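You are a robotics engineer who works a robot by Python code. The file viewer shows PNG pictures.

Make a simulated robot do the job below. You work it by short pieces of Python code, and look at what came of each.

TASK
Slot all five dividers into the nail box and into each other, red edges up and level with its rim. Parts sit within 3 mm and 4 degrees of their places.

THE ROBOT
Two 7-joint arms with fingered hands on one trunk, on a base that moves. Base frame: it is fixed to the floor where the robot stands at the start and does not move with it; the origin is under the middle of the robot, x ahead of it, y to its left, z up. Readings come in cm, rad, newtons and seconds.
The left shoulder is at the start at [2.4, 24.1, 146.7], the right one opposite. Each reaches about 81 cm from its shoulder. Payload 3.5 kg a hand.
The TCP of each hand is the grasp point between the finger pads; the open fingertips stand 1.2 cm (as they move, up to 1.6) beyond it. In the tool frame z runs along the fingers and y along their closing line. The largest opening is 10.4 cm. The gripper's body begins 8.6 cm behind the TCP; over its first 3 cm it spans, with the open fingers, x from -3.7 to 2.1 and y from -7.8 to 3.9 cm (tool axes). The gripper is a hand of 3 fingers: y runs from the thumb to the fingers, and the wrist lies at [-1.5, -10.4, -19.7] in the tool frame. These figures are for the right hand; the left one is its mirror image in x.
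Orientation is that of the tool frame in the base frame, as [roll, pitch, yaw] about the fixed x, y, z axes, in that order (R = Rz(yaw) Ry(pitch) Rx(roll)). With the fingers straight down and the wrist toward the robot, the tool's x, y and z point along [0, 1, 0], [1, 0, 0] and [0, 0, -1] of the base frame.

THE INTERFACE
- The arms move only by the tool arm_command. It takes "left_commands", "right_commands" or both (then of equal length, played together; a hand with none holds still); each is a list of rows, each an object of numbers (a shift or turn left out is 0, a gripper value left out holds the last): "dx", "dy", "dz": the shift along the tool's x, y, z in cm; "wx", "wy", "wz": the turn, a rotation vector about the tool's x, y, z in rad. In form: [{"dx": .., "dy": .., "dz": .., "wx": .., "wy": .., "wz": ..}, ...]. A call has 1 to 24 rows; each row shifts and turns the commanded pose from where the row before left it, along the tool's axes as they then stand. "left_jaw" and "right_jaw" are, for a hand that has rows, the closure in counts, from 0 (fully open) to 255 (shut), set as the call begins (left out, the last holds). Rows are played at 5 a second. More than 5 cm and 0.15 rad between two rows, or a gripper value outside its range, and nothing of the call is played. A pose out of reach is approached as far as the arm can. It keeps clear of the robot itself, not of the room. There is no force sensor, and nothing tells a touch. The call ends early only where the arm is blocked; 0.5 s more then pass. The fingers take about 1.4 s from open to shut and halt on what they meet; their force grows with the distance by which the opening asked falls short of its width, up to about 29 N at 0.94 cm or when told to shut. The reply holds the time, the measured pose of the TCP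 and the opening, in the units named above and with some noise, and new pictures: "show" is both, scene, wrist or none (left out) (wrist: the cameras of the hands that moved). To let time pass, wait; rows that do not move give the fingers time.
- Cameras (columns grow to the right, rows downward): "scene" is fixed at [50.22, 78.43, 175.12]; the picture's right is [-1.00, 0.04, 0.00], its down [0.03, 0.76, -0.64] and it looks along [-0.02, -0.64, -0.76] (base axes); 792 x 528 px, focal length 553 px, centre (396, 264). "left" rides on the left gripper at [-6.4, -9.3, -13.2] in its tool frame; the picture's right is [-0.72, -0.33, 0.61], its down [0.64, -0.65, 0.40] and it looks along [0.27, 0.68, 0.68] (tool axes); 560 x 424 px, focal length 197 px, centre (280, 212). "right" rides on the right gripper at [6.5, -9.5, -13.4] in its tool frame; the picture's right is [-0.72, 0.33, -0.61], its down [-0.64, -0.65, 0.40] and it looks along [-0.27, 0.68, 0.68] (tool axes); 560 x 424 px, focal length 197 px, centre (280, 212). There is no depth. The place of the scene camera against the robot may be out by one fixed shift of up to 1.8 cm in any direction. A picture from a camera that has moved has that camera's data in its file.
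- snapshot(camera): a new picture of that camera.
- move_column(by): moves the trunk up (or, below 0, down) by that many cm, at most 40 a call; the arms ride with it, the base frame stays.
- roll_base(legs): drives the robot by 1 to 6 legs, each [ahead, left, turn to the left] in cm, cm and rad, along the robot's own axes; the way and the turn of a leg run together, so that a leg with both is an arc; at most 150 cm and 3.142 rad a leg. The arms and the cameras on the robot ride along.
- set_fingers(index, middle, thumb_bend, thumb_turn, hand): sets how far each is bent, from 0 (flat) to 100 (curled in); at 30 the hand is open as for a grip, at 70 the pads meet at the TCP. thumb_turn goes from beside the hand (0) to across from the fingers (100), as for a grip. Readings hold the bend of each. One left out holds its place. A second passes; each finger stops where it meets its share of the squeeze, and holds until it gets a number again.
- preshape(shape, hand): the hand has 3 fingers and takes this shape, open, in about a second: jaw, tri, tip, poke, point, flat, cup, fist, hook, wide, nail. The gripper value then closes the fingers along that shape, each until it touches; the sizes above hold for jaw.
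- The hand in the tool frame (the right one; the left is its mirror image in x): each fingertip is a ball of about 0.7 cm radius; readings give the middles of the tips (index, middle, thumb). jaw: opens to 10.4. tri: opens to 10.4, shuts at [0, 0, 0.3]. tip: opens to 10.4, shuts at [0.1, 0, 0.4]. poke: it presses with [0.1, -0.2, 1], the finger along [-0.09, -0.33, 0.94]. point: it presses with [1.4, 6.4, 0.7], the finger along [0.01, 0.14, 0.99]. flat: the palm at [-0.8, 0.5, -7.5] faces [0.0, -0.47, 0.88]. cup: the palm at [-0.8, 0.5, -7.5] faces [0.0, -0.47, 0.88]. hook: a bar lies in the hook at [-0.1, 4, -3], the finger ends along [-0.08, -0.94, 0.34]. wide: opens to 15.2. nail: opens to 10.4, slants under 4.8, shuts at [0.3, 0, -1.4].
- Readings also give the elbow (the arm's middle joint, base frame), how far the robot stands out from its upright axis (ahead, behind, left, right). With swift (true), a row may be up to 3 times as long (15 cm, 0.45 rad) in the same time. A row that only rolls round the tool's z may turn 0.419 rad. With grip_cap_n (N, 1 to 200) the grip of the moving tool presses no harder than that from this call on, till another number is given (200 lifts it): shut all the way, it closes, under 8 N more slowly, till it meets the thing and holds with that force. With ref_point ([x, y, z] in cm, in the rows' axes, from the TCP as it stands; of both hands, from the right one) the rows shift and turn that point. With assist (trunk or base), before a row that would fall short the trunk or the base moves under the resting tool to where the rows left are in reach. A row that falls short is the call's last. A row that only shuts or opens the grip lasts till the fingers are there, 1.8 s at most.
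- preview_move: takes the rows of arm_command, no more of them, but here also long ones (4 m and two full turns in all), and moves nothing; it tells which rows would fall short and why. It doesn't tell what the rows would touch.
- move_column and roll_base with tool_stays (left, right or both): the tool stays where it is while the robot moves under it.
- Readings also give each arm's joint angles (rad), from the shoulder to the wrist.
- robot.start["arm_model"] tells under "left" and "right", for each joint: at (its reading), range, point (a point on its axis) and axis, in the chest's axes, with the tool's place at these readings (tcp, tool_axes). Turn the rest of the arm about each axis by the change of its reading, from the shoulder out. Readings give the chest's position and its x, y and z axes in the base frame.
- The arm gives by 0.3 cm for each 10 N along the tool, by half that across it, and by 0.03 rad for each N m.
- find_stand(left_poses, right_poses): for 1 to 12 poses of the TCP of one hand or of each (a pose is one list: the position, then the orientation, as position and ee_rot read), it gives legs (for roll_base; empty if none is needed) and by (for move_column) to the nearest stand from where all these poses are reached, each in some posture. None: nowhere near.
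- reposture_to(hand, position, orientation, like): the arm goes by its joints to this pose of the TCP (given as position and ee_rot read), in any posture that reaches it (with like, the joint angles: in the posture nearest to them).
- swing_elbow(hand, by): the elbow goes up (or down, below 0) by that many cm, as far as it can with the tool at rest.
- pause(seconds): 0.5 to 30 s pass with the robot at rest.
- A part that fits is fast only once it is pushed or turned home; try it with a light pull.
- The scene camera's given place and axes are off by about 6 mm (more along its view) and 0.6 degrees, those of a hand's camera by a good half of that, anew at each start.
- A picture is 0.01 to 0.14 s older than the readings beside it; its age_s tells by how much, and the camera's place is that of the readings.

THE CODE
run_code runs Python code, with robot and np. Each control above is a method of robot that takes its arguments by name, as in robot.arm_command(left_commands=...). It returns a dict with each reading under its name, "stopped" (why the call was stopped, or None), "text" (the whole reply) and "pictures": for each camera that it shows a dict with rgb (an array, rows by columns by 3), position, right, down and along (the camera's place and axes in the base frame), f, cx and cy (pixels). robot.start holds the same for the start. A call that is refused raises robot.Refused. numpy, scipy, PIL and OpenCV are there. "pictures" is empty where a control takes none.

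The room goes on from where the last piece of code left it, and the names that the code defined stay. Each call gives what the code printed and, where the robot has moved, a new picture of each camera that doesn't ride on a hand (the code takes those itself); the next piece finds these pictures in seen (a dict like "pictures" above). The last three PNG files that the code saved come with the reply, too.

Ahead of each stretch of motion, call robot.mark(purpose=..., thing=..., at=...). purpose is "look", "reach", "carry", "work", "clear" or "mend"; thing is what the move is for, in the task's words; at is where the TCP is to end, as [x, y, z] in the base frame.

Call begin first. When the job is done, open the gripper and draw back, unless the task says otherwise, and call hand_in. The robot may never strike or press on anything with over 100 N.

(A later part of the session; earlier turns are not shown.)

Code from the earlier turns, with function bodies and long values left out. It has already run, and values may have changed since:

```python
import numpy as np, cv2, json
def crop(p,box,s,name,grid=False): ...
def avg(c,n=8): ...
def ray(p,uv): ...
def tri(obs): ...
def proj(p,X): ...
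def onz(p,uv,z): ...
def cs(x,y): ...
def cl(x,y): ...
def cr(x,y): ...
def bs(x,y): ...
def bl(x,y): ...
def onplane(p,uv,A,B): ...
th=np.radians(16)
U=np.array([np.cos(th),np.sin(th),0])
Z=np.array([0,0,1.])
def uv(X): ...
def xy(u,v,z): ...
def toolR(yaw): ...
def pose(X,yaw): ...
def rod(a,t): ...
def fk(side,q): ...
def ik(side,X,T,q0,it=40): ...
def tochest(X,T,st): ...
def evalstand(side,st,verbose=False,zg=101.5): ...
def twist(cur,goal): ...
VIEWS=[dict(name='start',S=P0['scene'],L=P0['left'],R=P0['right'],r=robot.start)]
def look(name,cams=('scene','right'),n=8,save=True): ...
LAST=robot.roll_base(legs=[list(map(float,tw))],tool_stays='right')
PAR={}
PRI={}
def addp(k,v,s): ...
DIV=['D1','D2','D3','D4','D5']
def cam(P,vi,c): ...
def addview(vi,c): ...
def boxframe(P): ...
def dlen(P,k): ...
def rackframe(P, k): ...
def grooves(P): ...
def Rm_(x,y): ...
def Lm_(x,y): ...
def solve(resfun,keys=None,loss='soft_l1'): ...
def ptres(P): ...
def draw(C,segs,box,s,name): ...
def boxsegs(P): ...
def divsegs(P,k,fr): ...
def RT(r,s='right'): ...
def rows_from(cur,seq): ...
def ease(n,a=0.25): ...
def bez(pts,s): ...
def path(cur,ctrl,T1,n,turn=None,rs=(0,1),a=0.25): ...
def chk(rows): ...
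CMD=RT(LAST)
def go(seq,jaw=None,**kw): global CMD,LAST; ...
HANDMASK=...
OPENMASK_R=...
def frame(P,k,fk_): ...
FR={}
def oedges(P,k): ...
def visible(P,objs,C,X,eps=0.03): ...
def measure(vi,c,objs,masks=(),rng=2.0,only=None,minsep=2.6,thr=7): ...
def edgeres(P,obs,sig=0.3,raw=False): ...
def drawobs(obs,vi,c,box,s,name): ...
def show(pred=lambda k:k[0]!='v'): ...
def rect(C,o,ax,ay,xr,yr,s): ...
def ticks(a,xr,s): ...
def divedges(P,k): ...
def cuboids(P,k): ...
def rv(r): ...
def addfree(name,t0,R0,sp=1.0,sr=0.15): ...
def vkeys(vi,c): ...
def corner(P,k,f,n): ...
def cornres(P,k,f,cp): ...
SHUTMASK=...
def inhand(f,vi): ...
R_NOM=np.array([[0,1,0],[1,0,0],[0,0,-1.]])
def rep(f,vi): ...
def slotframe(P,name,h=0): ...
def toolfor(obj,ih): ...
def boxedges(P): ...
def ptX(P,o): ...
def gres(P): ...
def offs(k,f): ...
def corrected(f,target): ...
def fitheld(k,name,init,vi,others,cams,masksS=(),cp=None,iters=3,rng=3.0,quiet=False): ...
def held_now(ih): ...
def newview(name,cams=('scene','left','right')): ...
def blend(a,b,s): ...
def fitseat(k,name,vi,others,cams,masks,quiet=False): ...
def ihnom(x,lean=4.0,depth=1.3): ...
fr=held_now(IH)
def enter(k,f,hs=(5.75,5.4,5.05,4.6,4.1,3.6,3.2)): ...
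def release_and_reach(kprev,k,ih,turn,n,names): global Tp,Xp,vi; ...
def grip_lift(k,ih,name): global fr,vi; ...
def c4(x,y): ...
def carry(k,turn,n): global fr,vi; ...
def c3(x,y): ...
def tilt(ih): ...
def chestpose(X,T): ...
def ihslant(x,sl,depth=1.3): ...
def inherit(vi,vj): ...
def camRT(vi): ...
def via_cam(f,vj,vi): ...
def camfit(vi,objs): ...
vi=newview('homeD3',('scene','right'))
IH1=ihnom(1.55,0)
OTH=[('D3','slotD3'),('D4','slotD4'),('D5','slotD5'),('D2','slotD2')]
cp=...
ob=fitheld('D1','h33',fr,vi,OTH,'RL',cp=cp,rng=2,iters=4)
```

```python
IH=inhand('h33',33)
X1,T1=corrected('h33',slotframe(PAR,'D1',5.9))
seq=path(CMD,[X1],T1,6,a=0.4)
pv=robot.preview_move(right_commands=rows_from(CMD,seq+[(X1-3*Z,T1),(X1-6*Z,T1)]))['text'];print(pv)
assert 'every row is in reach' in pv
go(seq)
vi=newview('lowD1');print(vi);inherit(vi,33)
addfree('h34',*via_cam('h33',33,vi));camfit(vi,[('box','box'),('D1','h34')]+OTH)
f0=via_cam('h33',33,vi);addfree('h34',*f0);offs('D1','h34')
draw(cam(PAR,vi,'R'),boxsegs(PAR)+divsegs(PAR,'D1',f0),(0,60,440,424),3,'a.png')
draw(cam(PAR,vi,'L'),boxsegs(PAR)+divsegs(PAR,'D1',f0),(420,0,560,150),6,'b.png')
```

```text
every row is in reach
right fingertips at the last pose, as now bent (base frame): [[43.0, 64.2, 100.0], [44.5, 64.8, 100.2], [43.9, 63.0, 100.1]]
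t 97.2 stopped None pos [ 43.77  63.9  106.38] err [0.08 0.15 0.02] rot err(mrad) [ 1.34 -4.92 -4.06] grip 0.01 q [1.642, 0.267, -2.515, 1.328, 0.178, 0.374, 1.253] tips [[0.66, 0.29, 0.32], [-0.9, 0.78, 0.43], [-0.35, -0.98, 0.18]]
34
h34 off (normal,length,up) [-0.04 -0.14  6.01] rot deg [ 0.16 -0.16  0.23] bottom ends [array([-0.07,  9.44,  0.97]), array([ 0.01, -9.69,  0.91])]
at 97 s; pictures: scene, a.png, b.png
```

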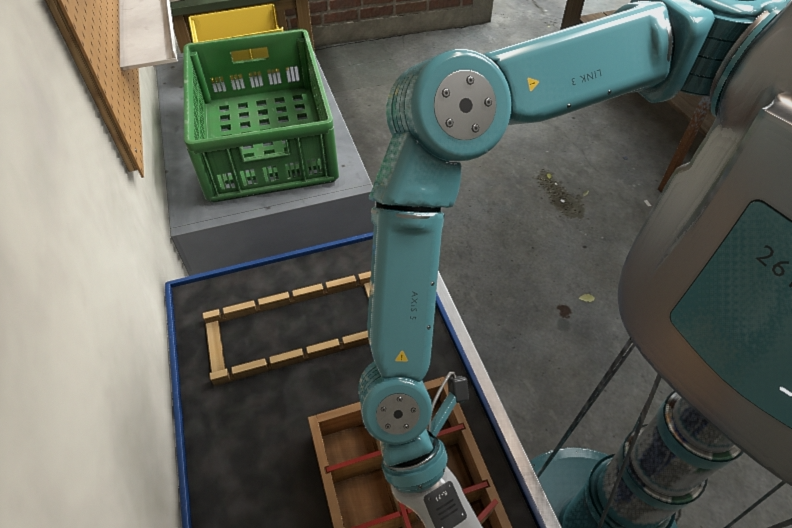

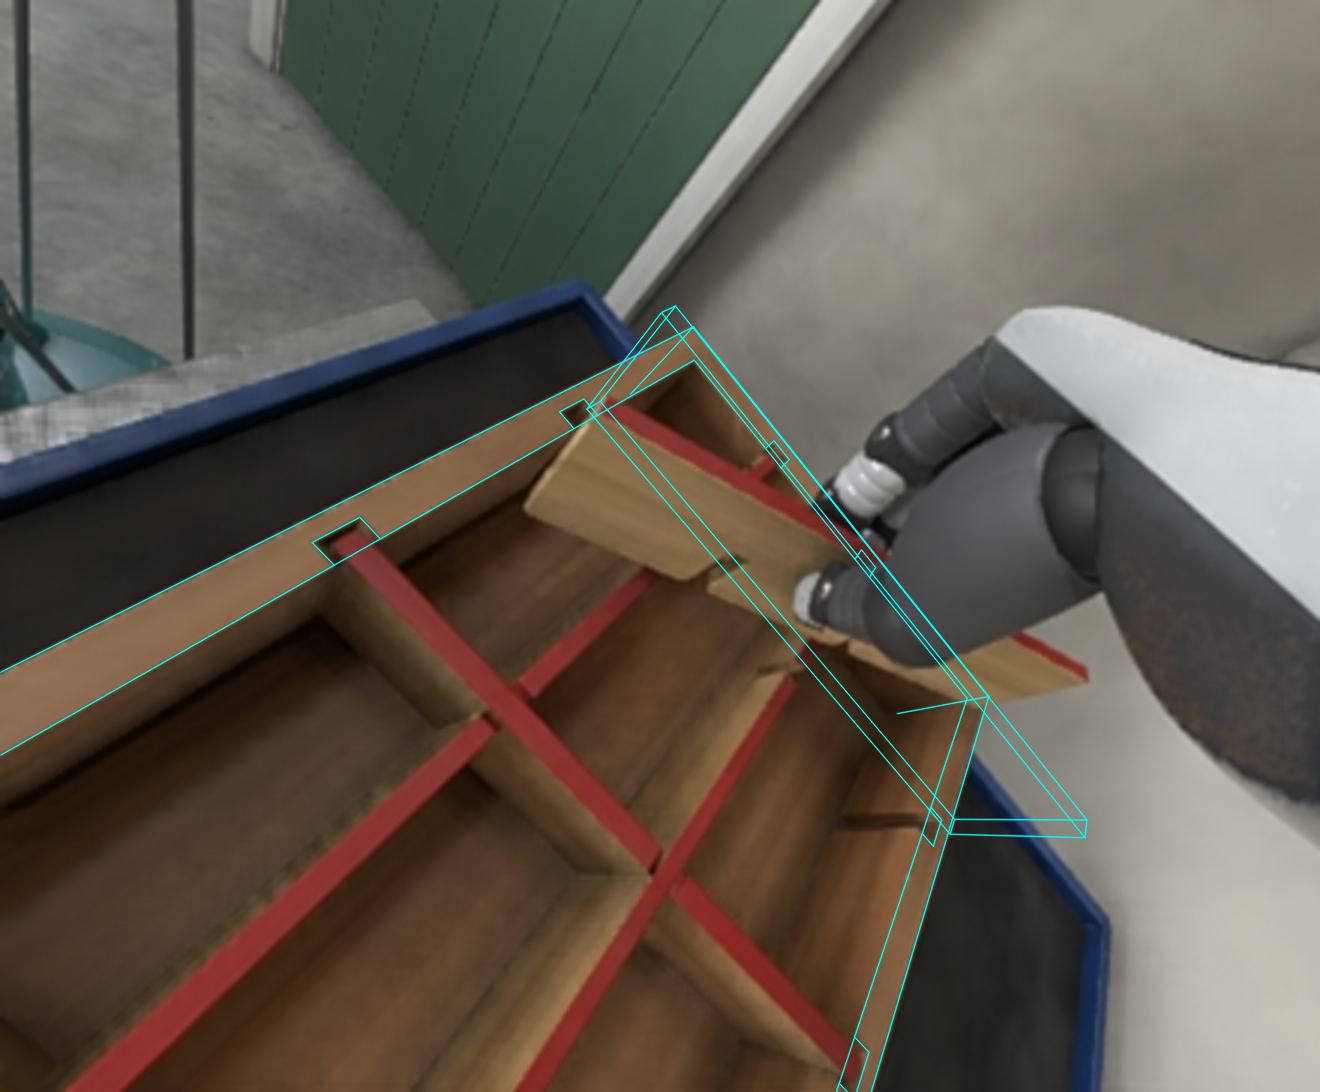

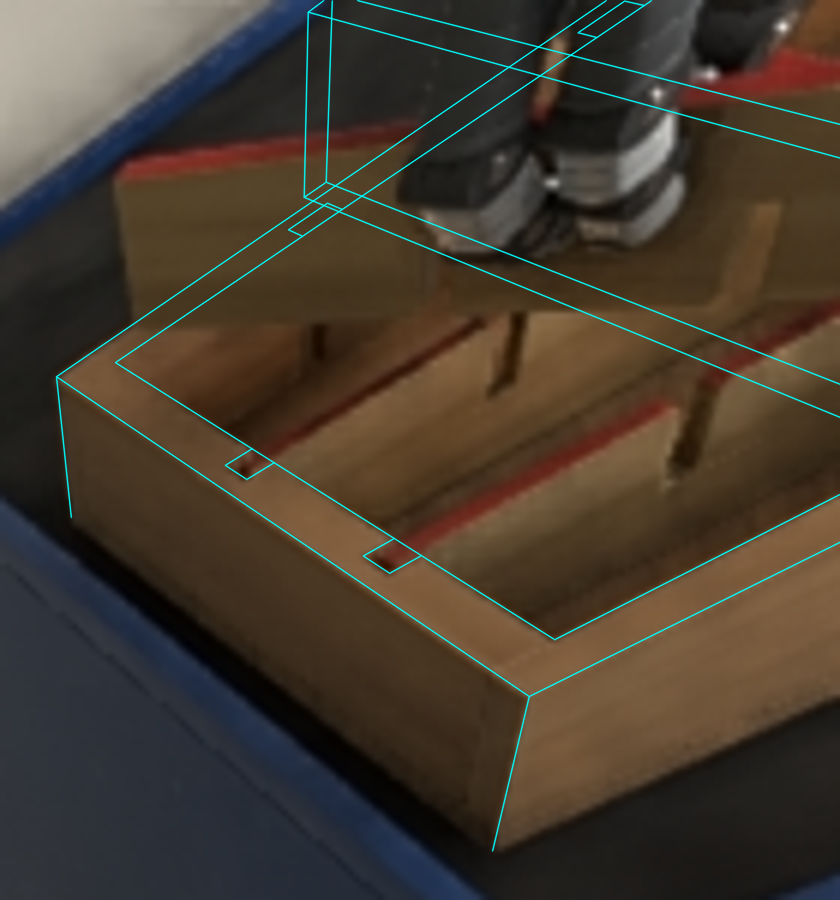

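```python
print(LAST['right_bend'])
cp=[(vi,'R','+',c3(604,403)),(vi,'R','+bn',c3(524,511)),(vi,'R','-',c3(1089,675)),(vi,'L','-',(420+120/6,170/6)),(vi,'L','-bf',(420+135/6,333/6))]
HANDMASK['L'][1]=np.array([(483,0),(560,0),(560,10),(537,18),(537,38),(520,46),(490,46),(483,32)])
f1=(f0[0],f0[1]@rod(Z,np.radians(25)))
ob=fitheld('D1','h34',f1,vi,OTH,'RL',cp=cp,rng=2,iters=3)
drawobs(ob,vi,'R',(130,130,400,340),4,'a.png')
for i in range(3):
    p=robot.snapshot(camera='right')['pictures']['right'];print(np.abs(p['rgb'][170:300,170:370].astype(float)-VIEWS[vi]['R']['rgb'][170:300,170:370]).mean())
```

```text
[71.0, 69.0, 68.0, 100.0]
n 168 median res 0.1053529215387774 sd [0.01 0.03 0.01 0.11 0.16 0.08]
h34 off (normal,length,up) [ 0.89 -0.33  6.01] rot deg [-1.01  3.11 26.83] bottom ends [array([-3.67,  8.06,  0.91]), array([ 4.97, -9.01,  1.  ])]
h34 in hand t [-2.02  0.57 -1.23] rot(deg, about normal/length/up) [ 3.07  6.09 14.71]
3.3731666666666666
4.337589743589744
5.636358974358974
at 97 s; pictures: a.png
```

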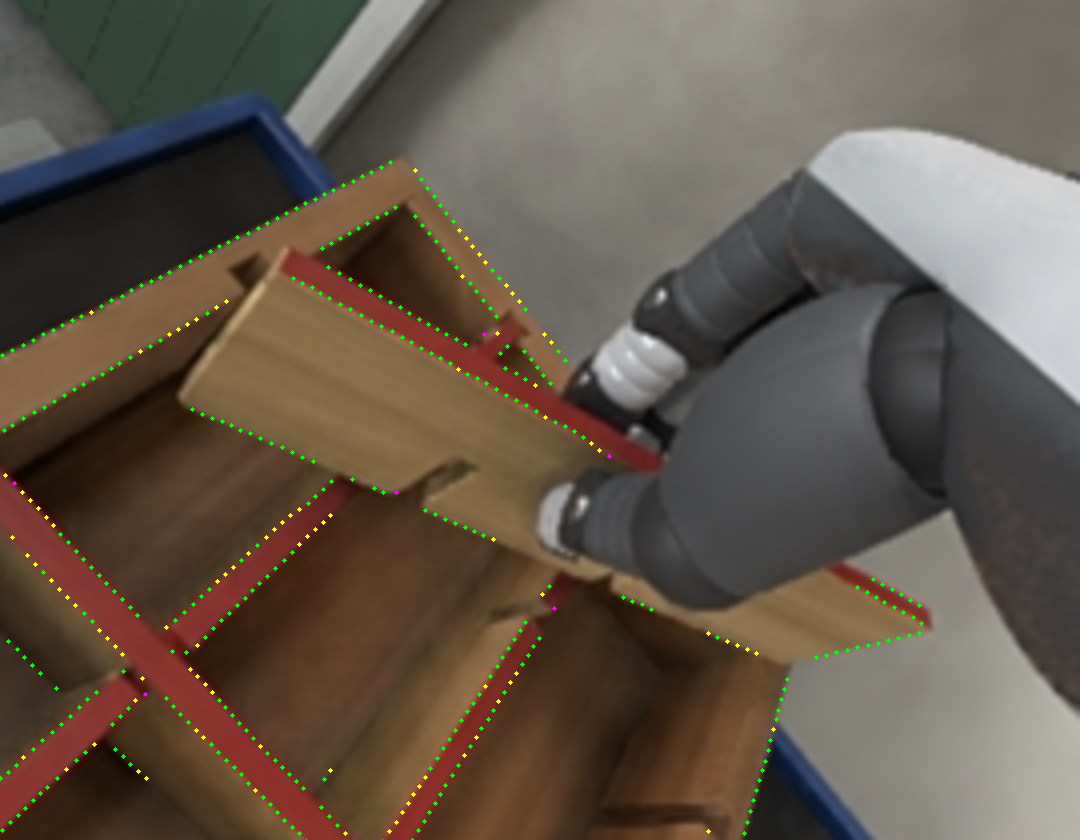

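```python
IHn=(np.array([-1.85,0.1,-1.25]),R_NOM@rv(np.radians([3.0,5.0,0])))
X1,T1=toolfor(slotframe(PAR,'D1',6.1),IHn)
robot.mark(purpose='mend',thing='last short divider',at=list(map(float,X1)))
go(path(CMD,[X1],T1,7,a=0.4),grip_cap_n=10)
print(LAST['right_bend'])
vi=newview('low2D1');print(vi);inherit(vi,34)
f0=via_cam('h34',34,vi)
draw(cam(PAR,vi,'R'),boxsegs(PAR)+divsegs(PAR,'D1',held_now(IHn)),(0,60,440,424),3,'a.png')
draw(cam(PAR,vi,'L'),boxsegs(PAR)+divsegs(PAR,'D1',held_now(IHn)),(420,0,560,150),6,'b.png')
```

```text
t 99.1 stopped None pos [ 43.41  63.9  106.51] err [-0.05  0.08  0.01] rot err(mrad) [ 3.18 -2.95 -7.9 ] grip 0.07 q [1.635, 0.346, -2.452, 1.477, 0.246, 0.126, 1.286] tips [[0.62, 0.6, 0.41], [-1.1, 0.4, 0.46], [0.03, -1.16, 0.31]]
[70.0, 71.0, 68.0, 100.0]
35
at 99 s; pictures: scene, a.png, b.png
```

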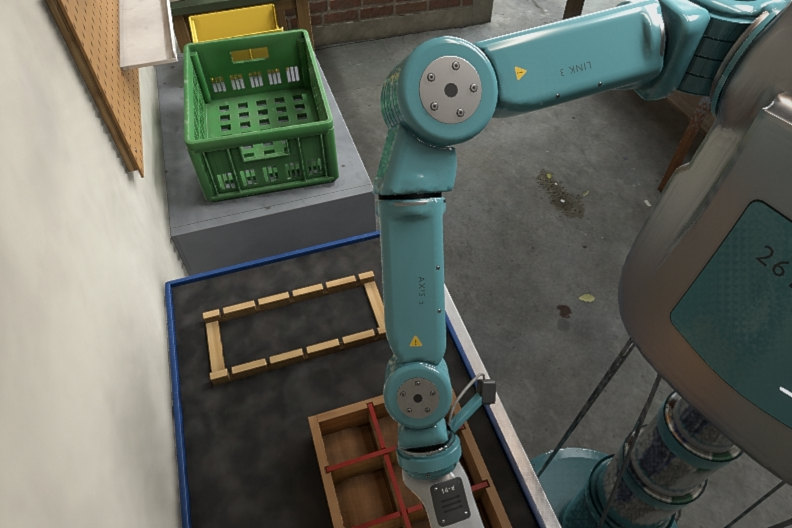

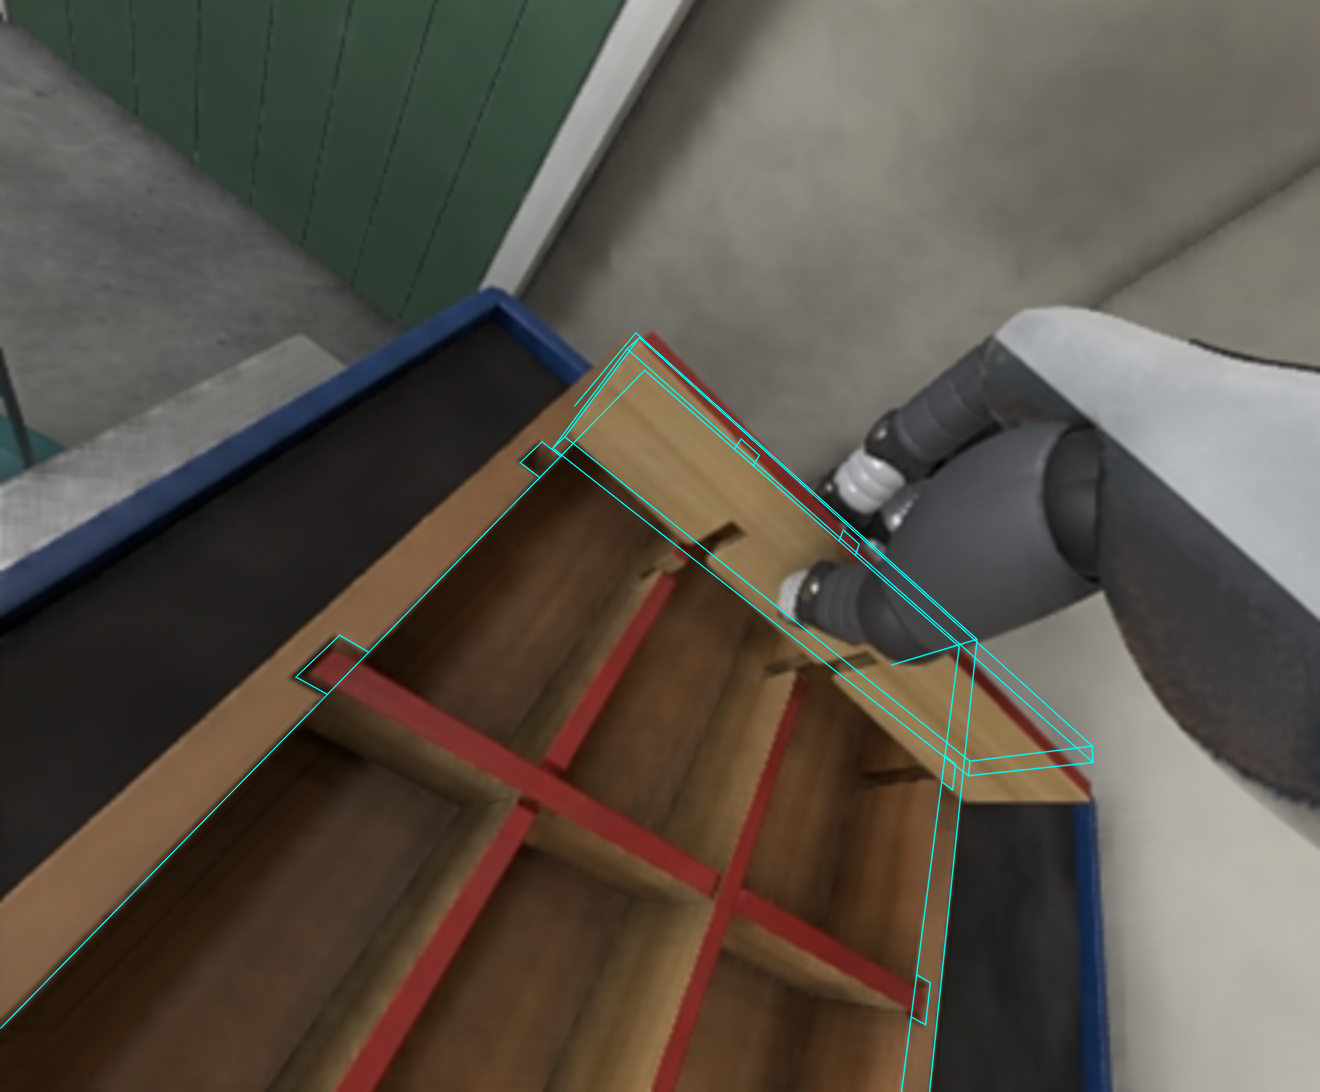

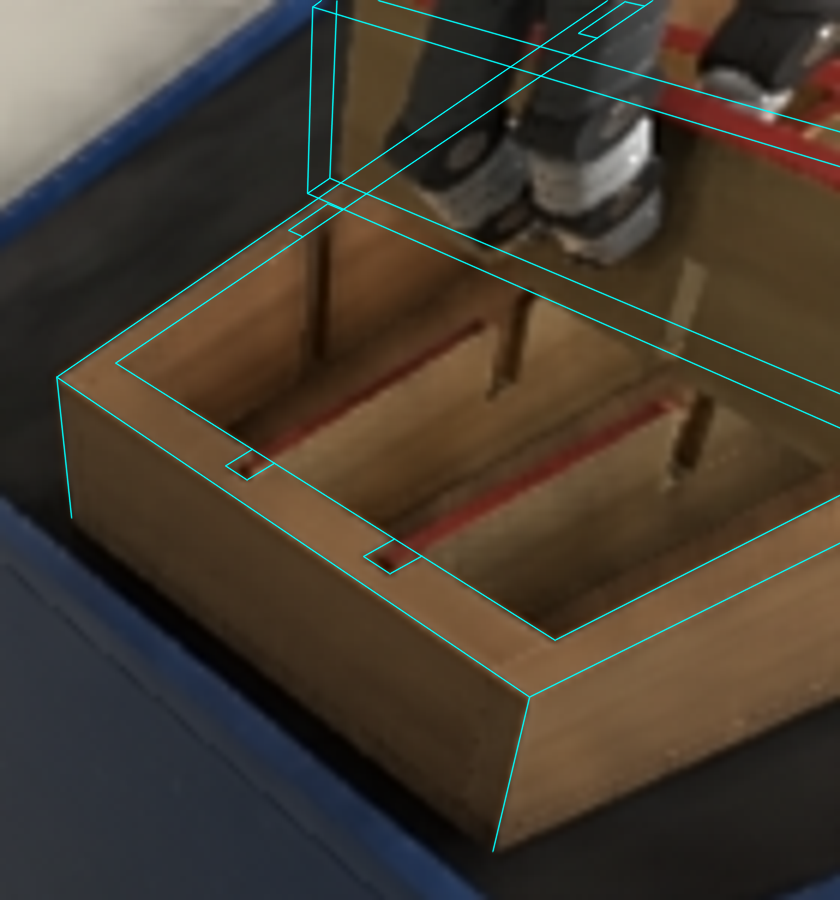

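```python
HANDMASK['L'][1]=np.array([(488,0),(560,0),(560,14),(550,22),(535,20),(534,42),(520,48),(496,46),(481,25)])
cp=[(vi,'R','+',c3(648,335)),(vi,'R','+bn',c3(567,437)),(vi,'R','-',c3(1090,791)),(vi,'R','-bn',c3(957,801))]
ob=fitheld('D1','h35',held_now(IHn),vi,OTH,'RL',cp=cp,rng=2,iters=4)
drawobs(ob,vi,'R',(130,130,400,340),4,'c.png')
X1,T1=corrected('h35',slotframe(PAR,'D1',5.75))
robot.mark(purpose='carry',thing='last short divider',at=list(map(float,X1-5.75*Z)))
go(path(CMD,[X1],T1,5,a=0.4))
vi=newview('low3D1');print(vi);inherit(vi,35)
addfree('h36',*via_cam('h35',35,vi));camfit(vi,[('box','box'),('D1','h36')]+OTH)
f0=via_cam('h35',35,vi);addfree('h36',*f0);offs('D1','h36')
draw(cam(PAR,vi,'R'),boxsegs(PAR)+divsegs(PAR,'D1',f0),(130,130,400,340),5,'a.png')
draw(cam(PAR,vi,'L'),boxsegs(PAR)+divsegs(PAR,'D1',f0),(420,0,560,150),6,'b.png')
```

```text
n 191 median res 0.08967756658654208 sd [0.01 0.02 0.01 0.1  0.14 0.07]
h35 off (normal,length,up) [-0.23 -0.04  6.04] rot deg [ 0.01 -2.94 -5.24] bottom ends [array([0.9 , 9.47, 1.  ]), array([-0.84, -9.58,  0.95])]
h35 in hand t [-1.93 -0.21 -1.19] rot(deg, about normal/length/up) [ 3.02  2.32 -4.87]
t 100.4 stopped None pos [ 43.47  63.85 106.33] err [0.06 0.05 0.12] rot err(mrad) [ 4.2  -3.55  0.06] grip 0.07 q [1.669, 0.265, -2.531, 1.414, 0.234, 0.23, 1.306] tips [[0.62, 0.6, 0.41], [-1.1, 0.4, 0.46], [0.03, -1.16, 0.31]]
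36
h36 off (normal,length,up) [-0.04 -0.02  5.84] rot deg [ 0.1  -0.12  0.39] bottom ends [array([-0.1 ,  9.56,  0.79]), array([ 0.03, -9.57,  0.76])]
at 100 s; pictures: scene, c.png, a.png, b.png
```

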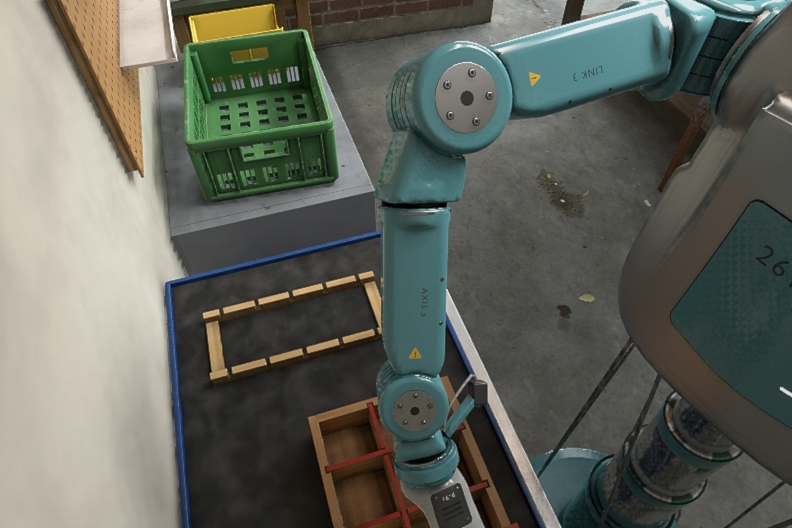

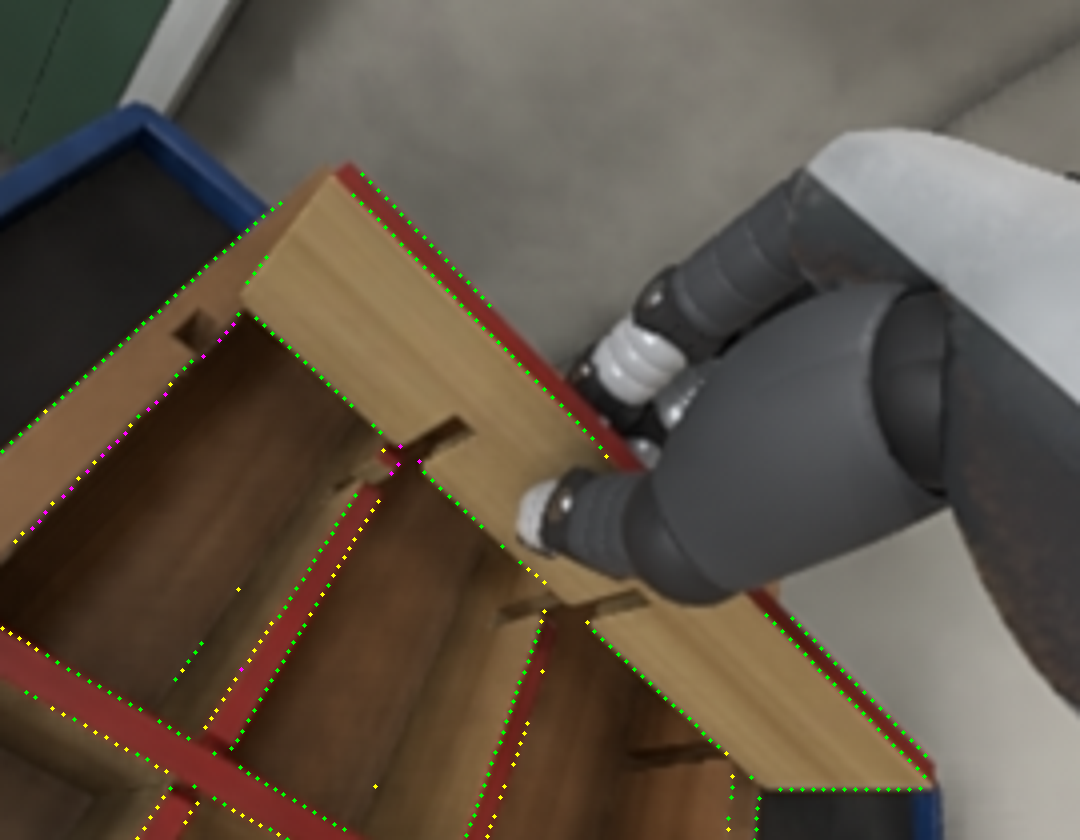

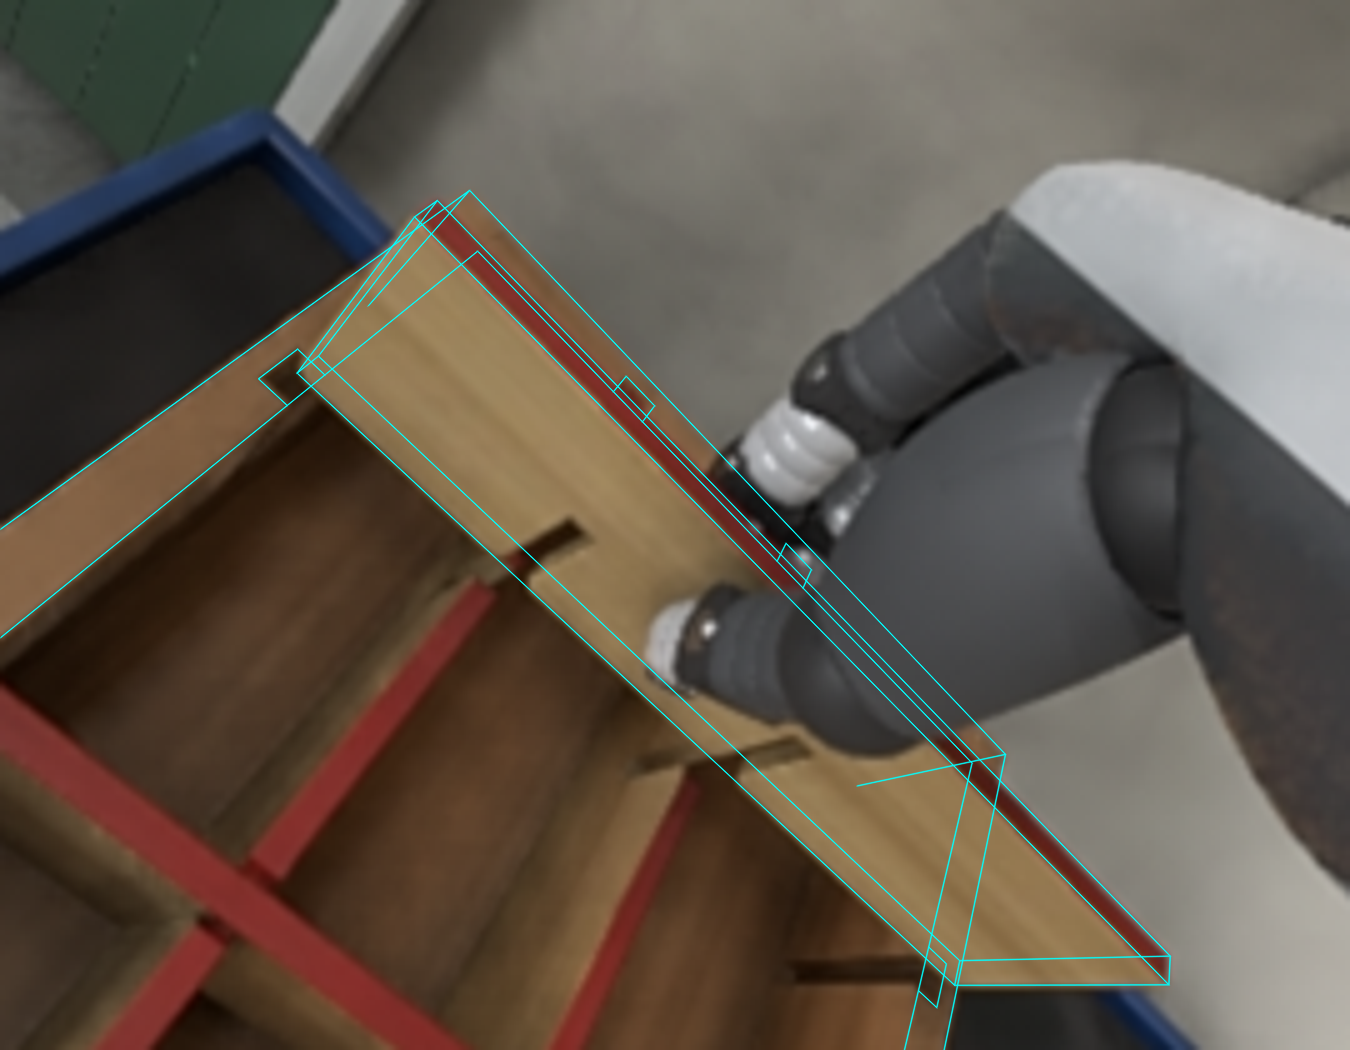

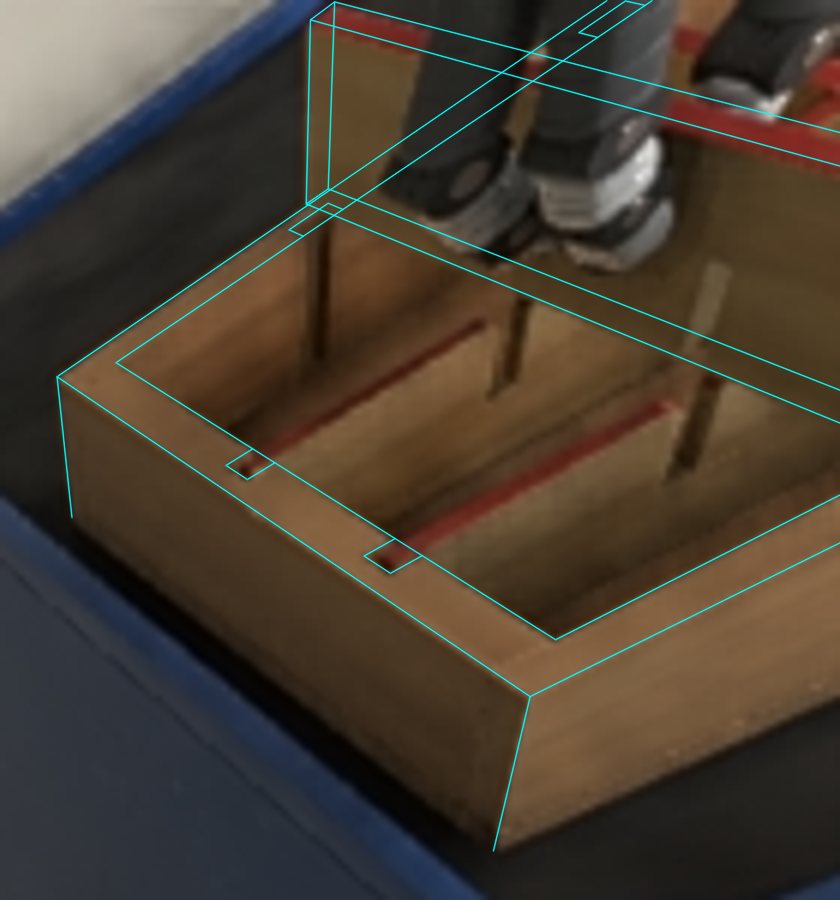

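```python
B=blend(CMD,corrected('h36',slotframe(PAR,'D1',5.84)),0.6)
go([(B[0]-z*Z,B[1]) for z in (0.3,0.7,1.1,1.6,2.1,2.6)])
vi=newview('inD1');print(vi);inherit(vi,36)
addfree('h37',*via_cam('h36',36,vi));camfit(vi,[('box','box'),('D1','h37')]+OTH)
f0=via_cam('h36',36,vi)
HANDMASK['L'][1]=np.array([(486,0),(560,0),(560,30),(550,38),(535,36),(534,58),(520,64),(492,60),(480,40)])
ob=fitheld('D1','h37',f0,vi,OTH,'RL',rng=1.8,iters=2)
drawobs(ob,vi,'R',(0,60,440,424),3,'a.png');drawobs(ob,vi,'L',(420,0,560,150),5,'b.png')
```

```text
t 101.9 stopped None pos [ 43.42  64.03 103.56] err [ 0.03  0.2  -0.04] rot err(mrad) [ 2.11 -0.16 -1.99] grip 0.07 q [1.583, 0.255, -2.508, 1.339, 0.227, 0.23, 1.281] tips [[0.62, 0.6, 0.41], [-1.1, 0.4, 0.46], [0.03, -1.16, 0.31]]
37
n 159 median res 0.08552850903760104 sd [0.01 0.02 0.01 0.09 0.16 0.06]
h37 off (normal,length,up) [-0.01 -0.02  3.15] rot deg [ 0.08 -0.51 -0.06] bottom ends [array([ 0.04,  9.55, -1.91]), array([ 0.02, -9.58, -1.93])]
h37 in hand t [-1.83 -0.34 -1.26] rot(deg, about normal/length/up) [ 2.95  1.71 -5.04]
at 102 s; pictures: scene, a.png, b.png
```

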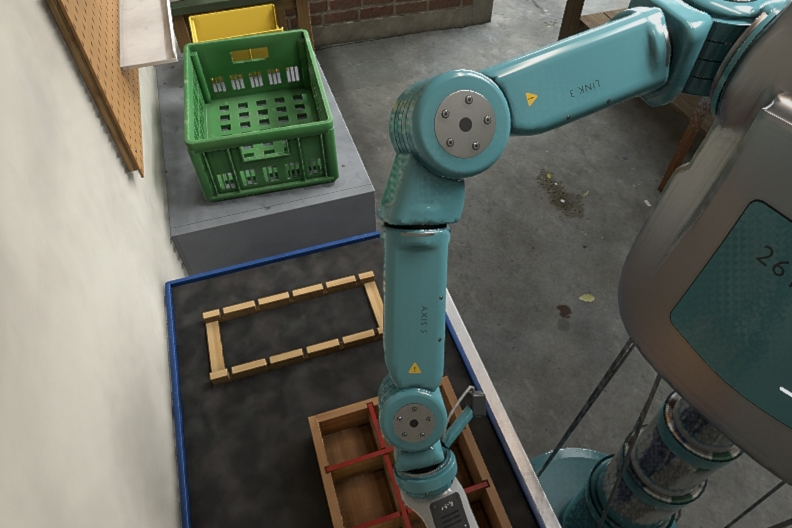

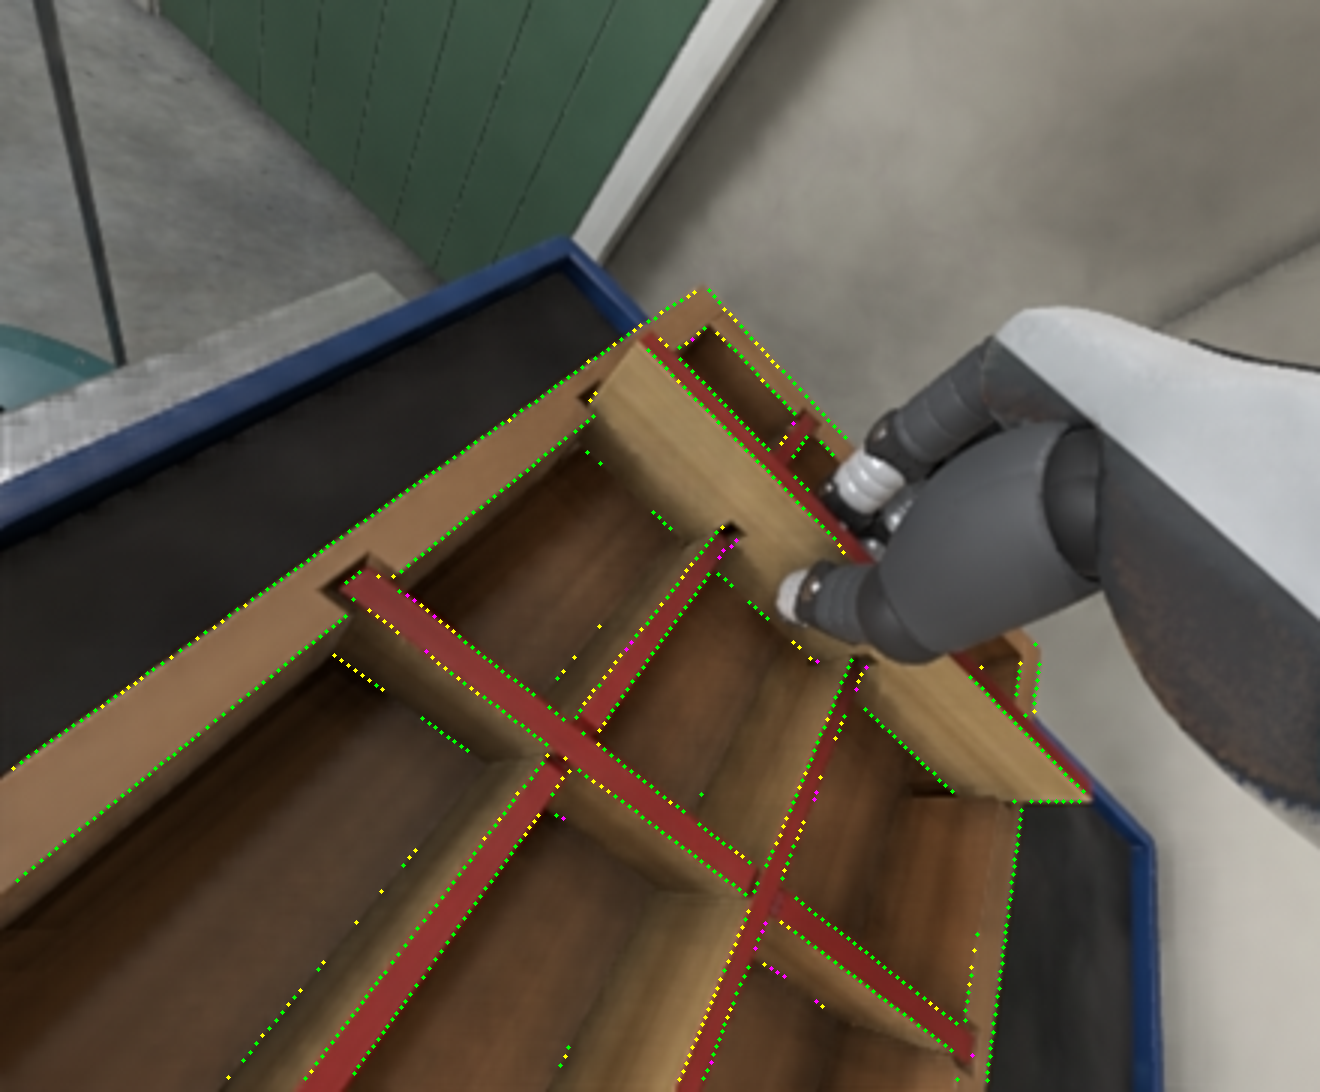

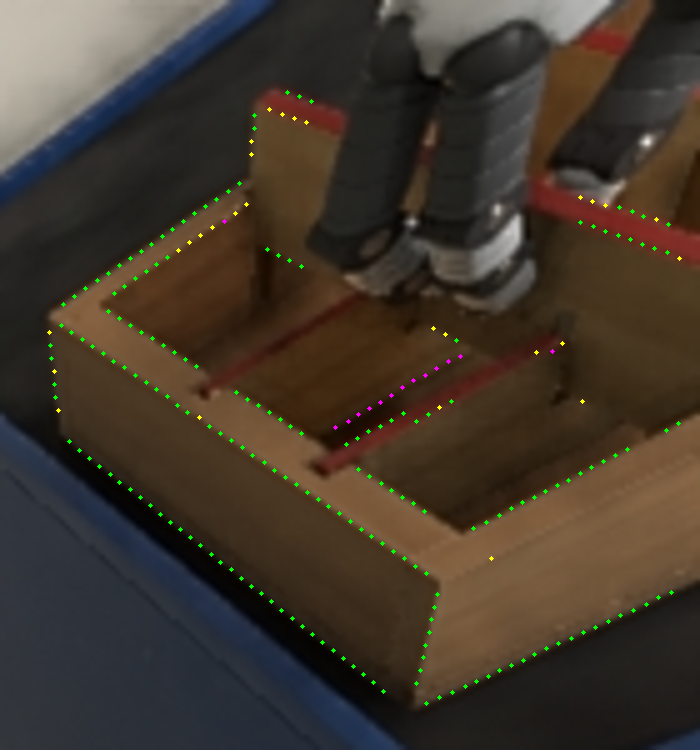

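```python
seq=path(CMD,[CMD[0]-3.3*Z],CMD[1],6,a=0.35)
robot.mark(purpose='work',thing='last short divider',at=list(map(float,seq[-1][0])))
go(seq)
vi=newview('homeD1');print(vi);inherit(vi,37)
HANDMASK['L'][1]=np.array([(490,0),(560,0),(560,45),(550,58),(532,56),(530,76),(516,80),(488,76),(476,58)])
ob=fitseat('D1','s38',vi,OTH,'RL',{'R':SHUTMASK,'L':HANDMASK['L']})
crop(VIEWS[vi]['R'],(0,40,440,424),3,'a.png');crop(VIEWS[vi]['L'],(420,0,560,150),6,'b.png')
```

```text
t 103.5 stopped None pos [ 43.42  63.99 100.41] err [0.03 0.16 0.11] rot err(mrad) [ 4.33 -0.37 -3.88] grip 0.05 q [1.478, 0.237, -2.48, 1.227, 0.215, 0.25, 1.246] tips [[0.62, 0.6, 0.41], [-1.09, 0.54, 0.21], [0.03, -1.16, 0.31]]
38
D1 n 90 top ends vs slot [array([ 0.04,  9.75, -0.  ]), array([ 0.03, -9.75, -0.  ])]
at 104 s; pictures: scene, a.png, b.png
```

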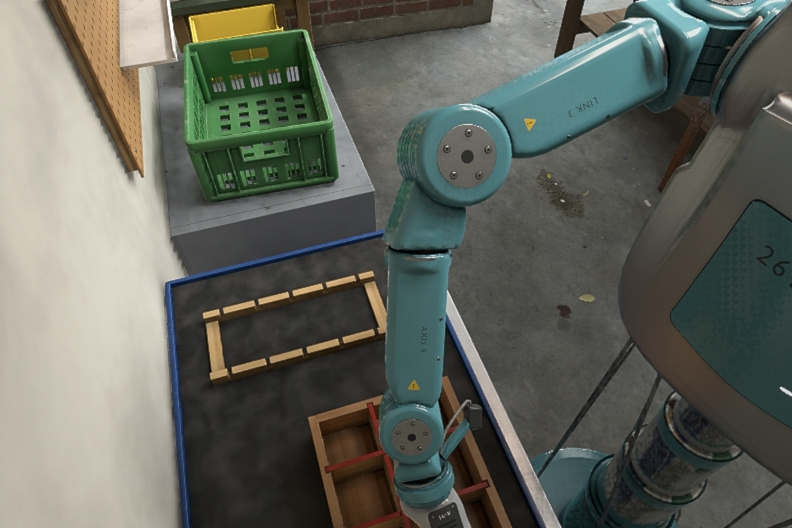

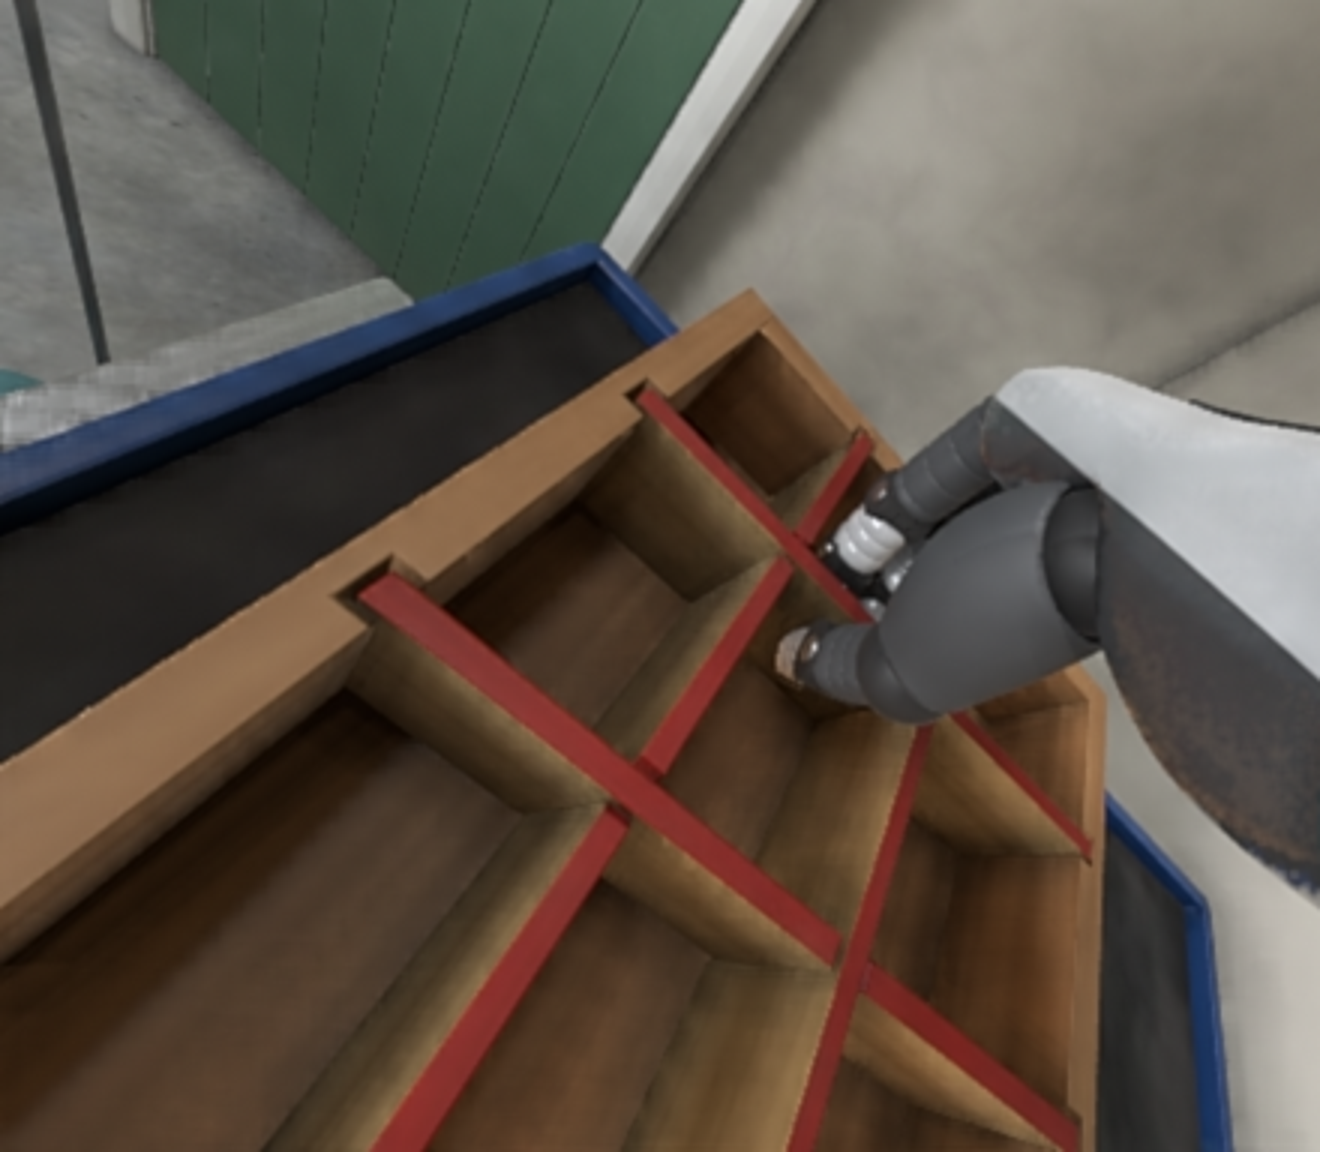

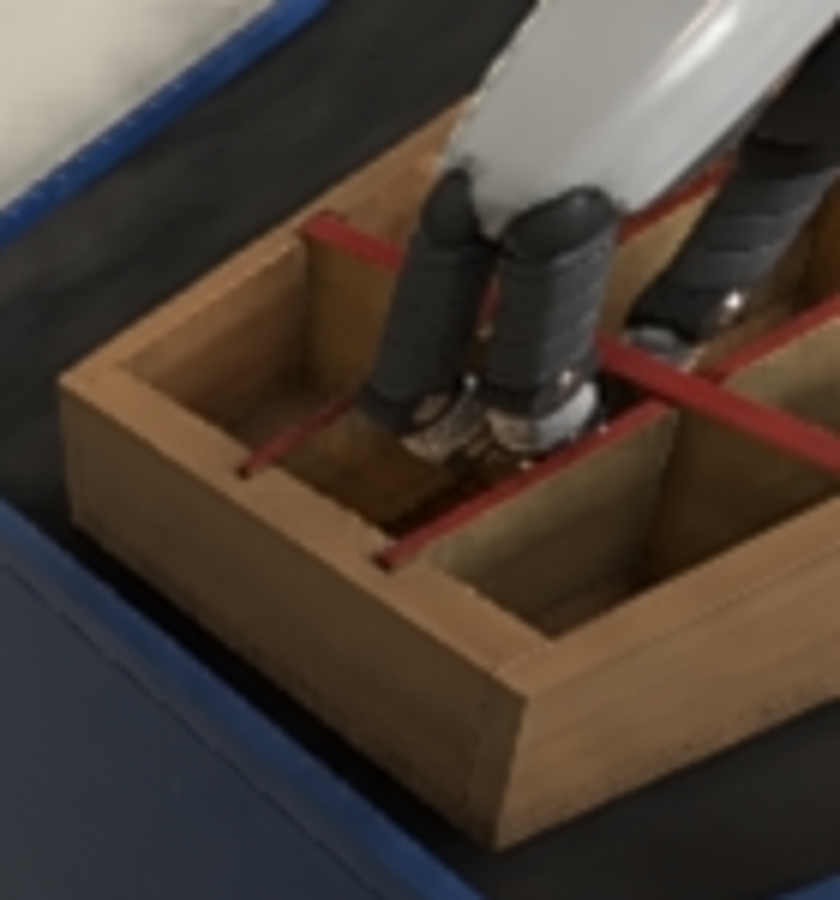

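```python
tb,Rb=boxframe(PAR)
up=path(CMD,[CMD[0]+5*Z+0.2*U],CMD[1],4,a=0.4)
X0=up[-1][0];X1=tb+Rb@np.array([3,-3,23])
seq=path(up[-1],[X0+12*Z,X1],toolR(th+np.radians(25)),13,a=0.3)
print(chk(rows_from(up[-1],seq)))
pv=robot.preview_move(right_commands=rows_from(CMD,up+seq))['text'];print(pv)
assert 'every row is in reach' in pv
robot.mark(purpose='clear',thing='last short divider',at=list(map(float,X1)))
go([CMD]+up,jaw=192)
go(seq,jaw=0)
vi=newview('final');print(vi)
for k in vkeys(vi,'R'): PRI[k]=(0,PRI[k][1]*3)
HANDMASK['L']=HANDMASK['L'][:1]
for k in DIV:
    oth=[(j,'slot'+j) for j in DIV if j!=k]
    ob=fitseat(k,'f'+k,vi,oth,'RLS',{'R':OPENMASK_R,'L':HANDMASK['L'],'S':[]})
crop(VIEWS[vi]['R'],(0,0,560,424),2,'a.png');crop(VIEWS[vi]['S'],(295,365,525,528),5,'b.png');crop(VIEWS[vi]['L'],(420,0,560,150),6,'c.png')
```

```text
(np.float64(3.4542973469135863), np.float64(0.12050953320233945))
right hand would fall short: row 17 (row 17: joint 4 at its end (1 is at the shoulder); short by 1.0 cm and 0.035 rad; the last pose is in reach with the trunk moved by 5.0 cm; with assist the robot looks for a place from which the rows are in reach)
right fingertips at the last pose, as now bent (base frame): [[45.4, 38.0, 124.3], [46.5, 36.6, 124.4], [44.5, 36.4, 124.4]]
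Traceback (most recent call last):
  File "code60", line 8, in <module>
    assert 'every row is in reach' in pv
           ^^^^^^^^^^^^^^^^^^^^^^^^^^^^^
AssertionError
at 104 s; pictures: scene
```

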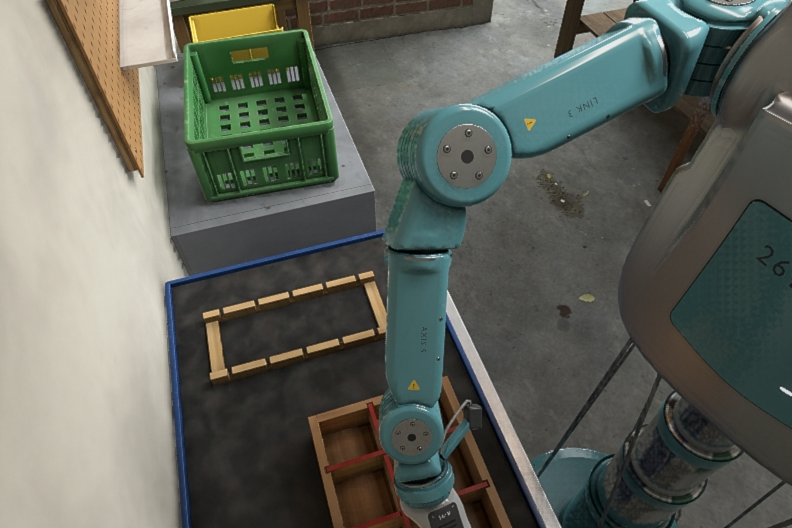

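```python
X1=tb+Rb@np.array([8,-2,20])
seq=path(up[-1],[X0+11*Z,X1],toolR(th+np.radians(35)),12,a=0.3)
print(chk(rows_from(up[-1],seq)))
pv=robot.preview_move(right_commands=rows_from(CMD,up+seq))['text'];print(pv)
assert 'every row is in reach' in pv
robot.mark(purpose='clear',thing='last short divider',at=list(map(float,X1)))
go([CMD]+up,jaw=192)
go(seq,jaw=0)
vi=newview('final');print(vi)
for k in vkeys(vi,'R'): PRI[k]=(0,PRI[k][1]*3)
HANDMASK['L']=HANDMASK['L'][:1]
for k in DIV:
    oth=[(j,'slot'+j) for j in DIV if j!=k]
    ob=fitseat(k,'f'+k,vi,oth,'RLS',{'R':OPENMASK_R,'L':HANDMASK['L'],'S':[]})
crop(VIEWS[vi]['R'],(0,0,560,424),2,'a.png');crop(VIEWS[vi]['S'],(295,365,525,528),5,'b.png');crop(VIEWS[vi]['L'],(420,0,560,150),6,'c.png')
```

```text
(np.float64(3.426587429695765), np.float64(0.11232735906318414))
every row is in reach
right fingertips at the last pose, as now bent (base frame): [[49.8, 40.4, 121.3], [51.0, 39.2, 121.4], [49.2, 38.7, 121.4]]
t 106.0 stopped None pos [ 43.73  64.09 105.4 ] err [0.14 0.21 0.1 ] rot err(mrad) [ 4.33 -0.37 -3.88] grip 2.59 q [1.637, 0.26, -2.522, 1.379, 0.232, 0.23, 1.3] tips [[0.73, 2.03, 0.32], [-1.04, 1.98, 0.44], [0.06, -2.03, 0.32]]
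t 111.2 stopped None pos [ 49.84  39.52 121.62] err [-0.02  0.04 -0.13] rot err(mrad) [ 4.34 -3.53 -3.91] grip 10.4 q [0.227, 0.354, 0.246, 2.285, -2.501, 1.888, 3.011] tips [[0.57, 5.81, 0.36], [-1.0, 5.94, 0.36], [-0.01, -5.94, 0.17]]
39
D1 n 109 top ends vs slot [array([0.03, 9.75, 0.01]), array([ 0.02, -9.75, -0.02])]
D2 n 195 top ends vs slot [array([-0.  , 14.23,  0.07]), array([ -0.01, -14.23,   0.07])]
D3 n 157 top ends vs slot [array([0.03, 9.75, 0.07]), array([ 0.02, -9.75,  0.03])]
D4 n 233 top ends vs slot [array([ 0.01, 14.23,  0.02]), array([ -0.01, -14.23,   0.06])]
D5 n 150 top ends vs slot [array([-0.02,  9.75,  0.07]), array([-0.07, -9.75, -0.05])]
at 111 s; pictures: scene, a.png, b.png, c.png
```

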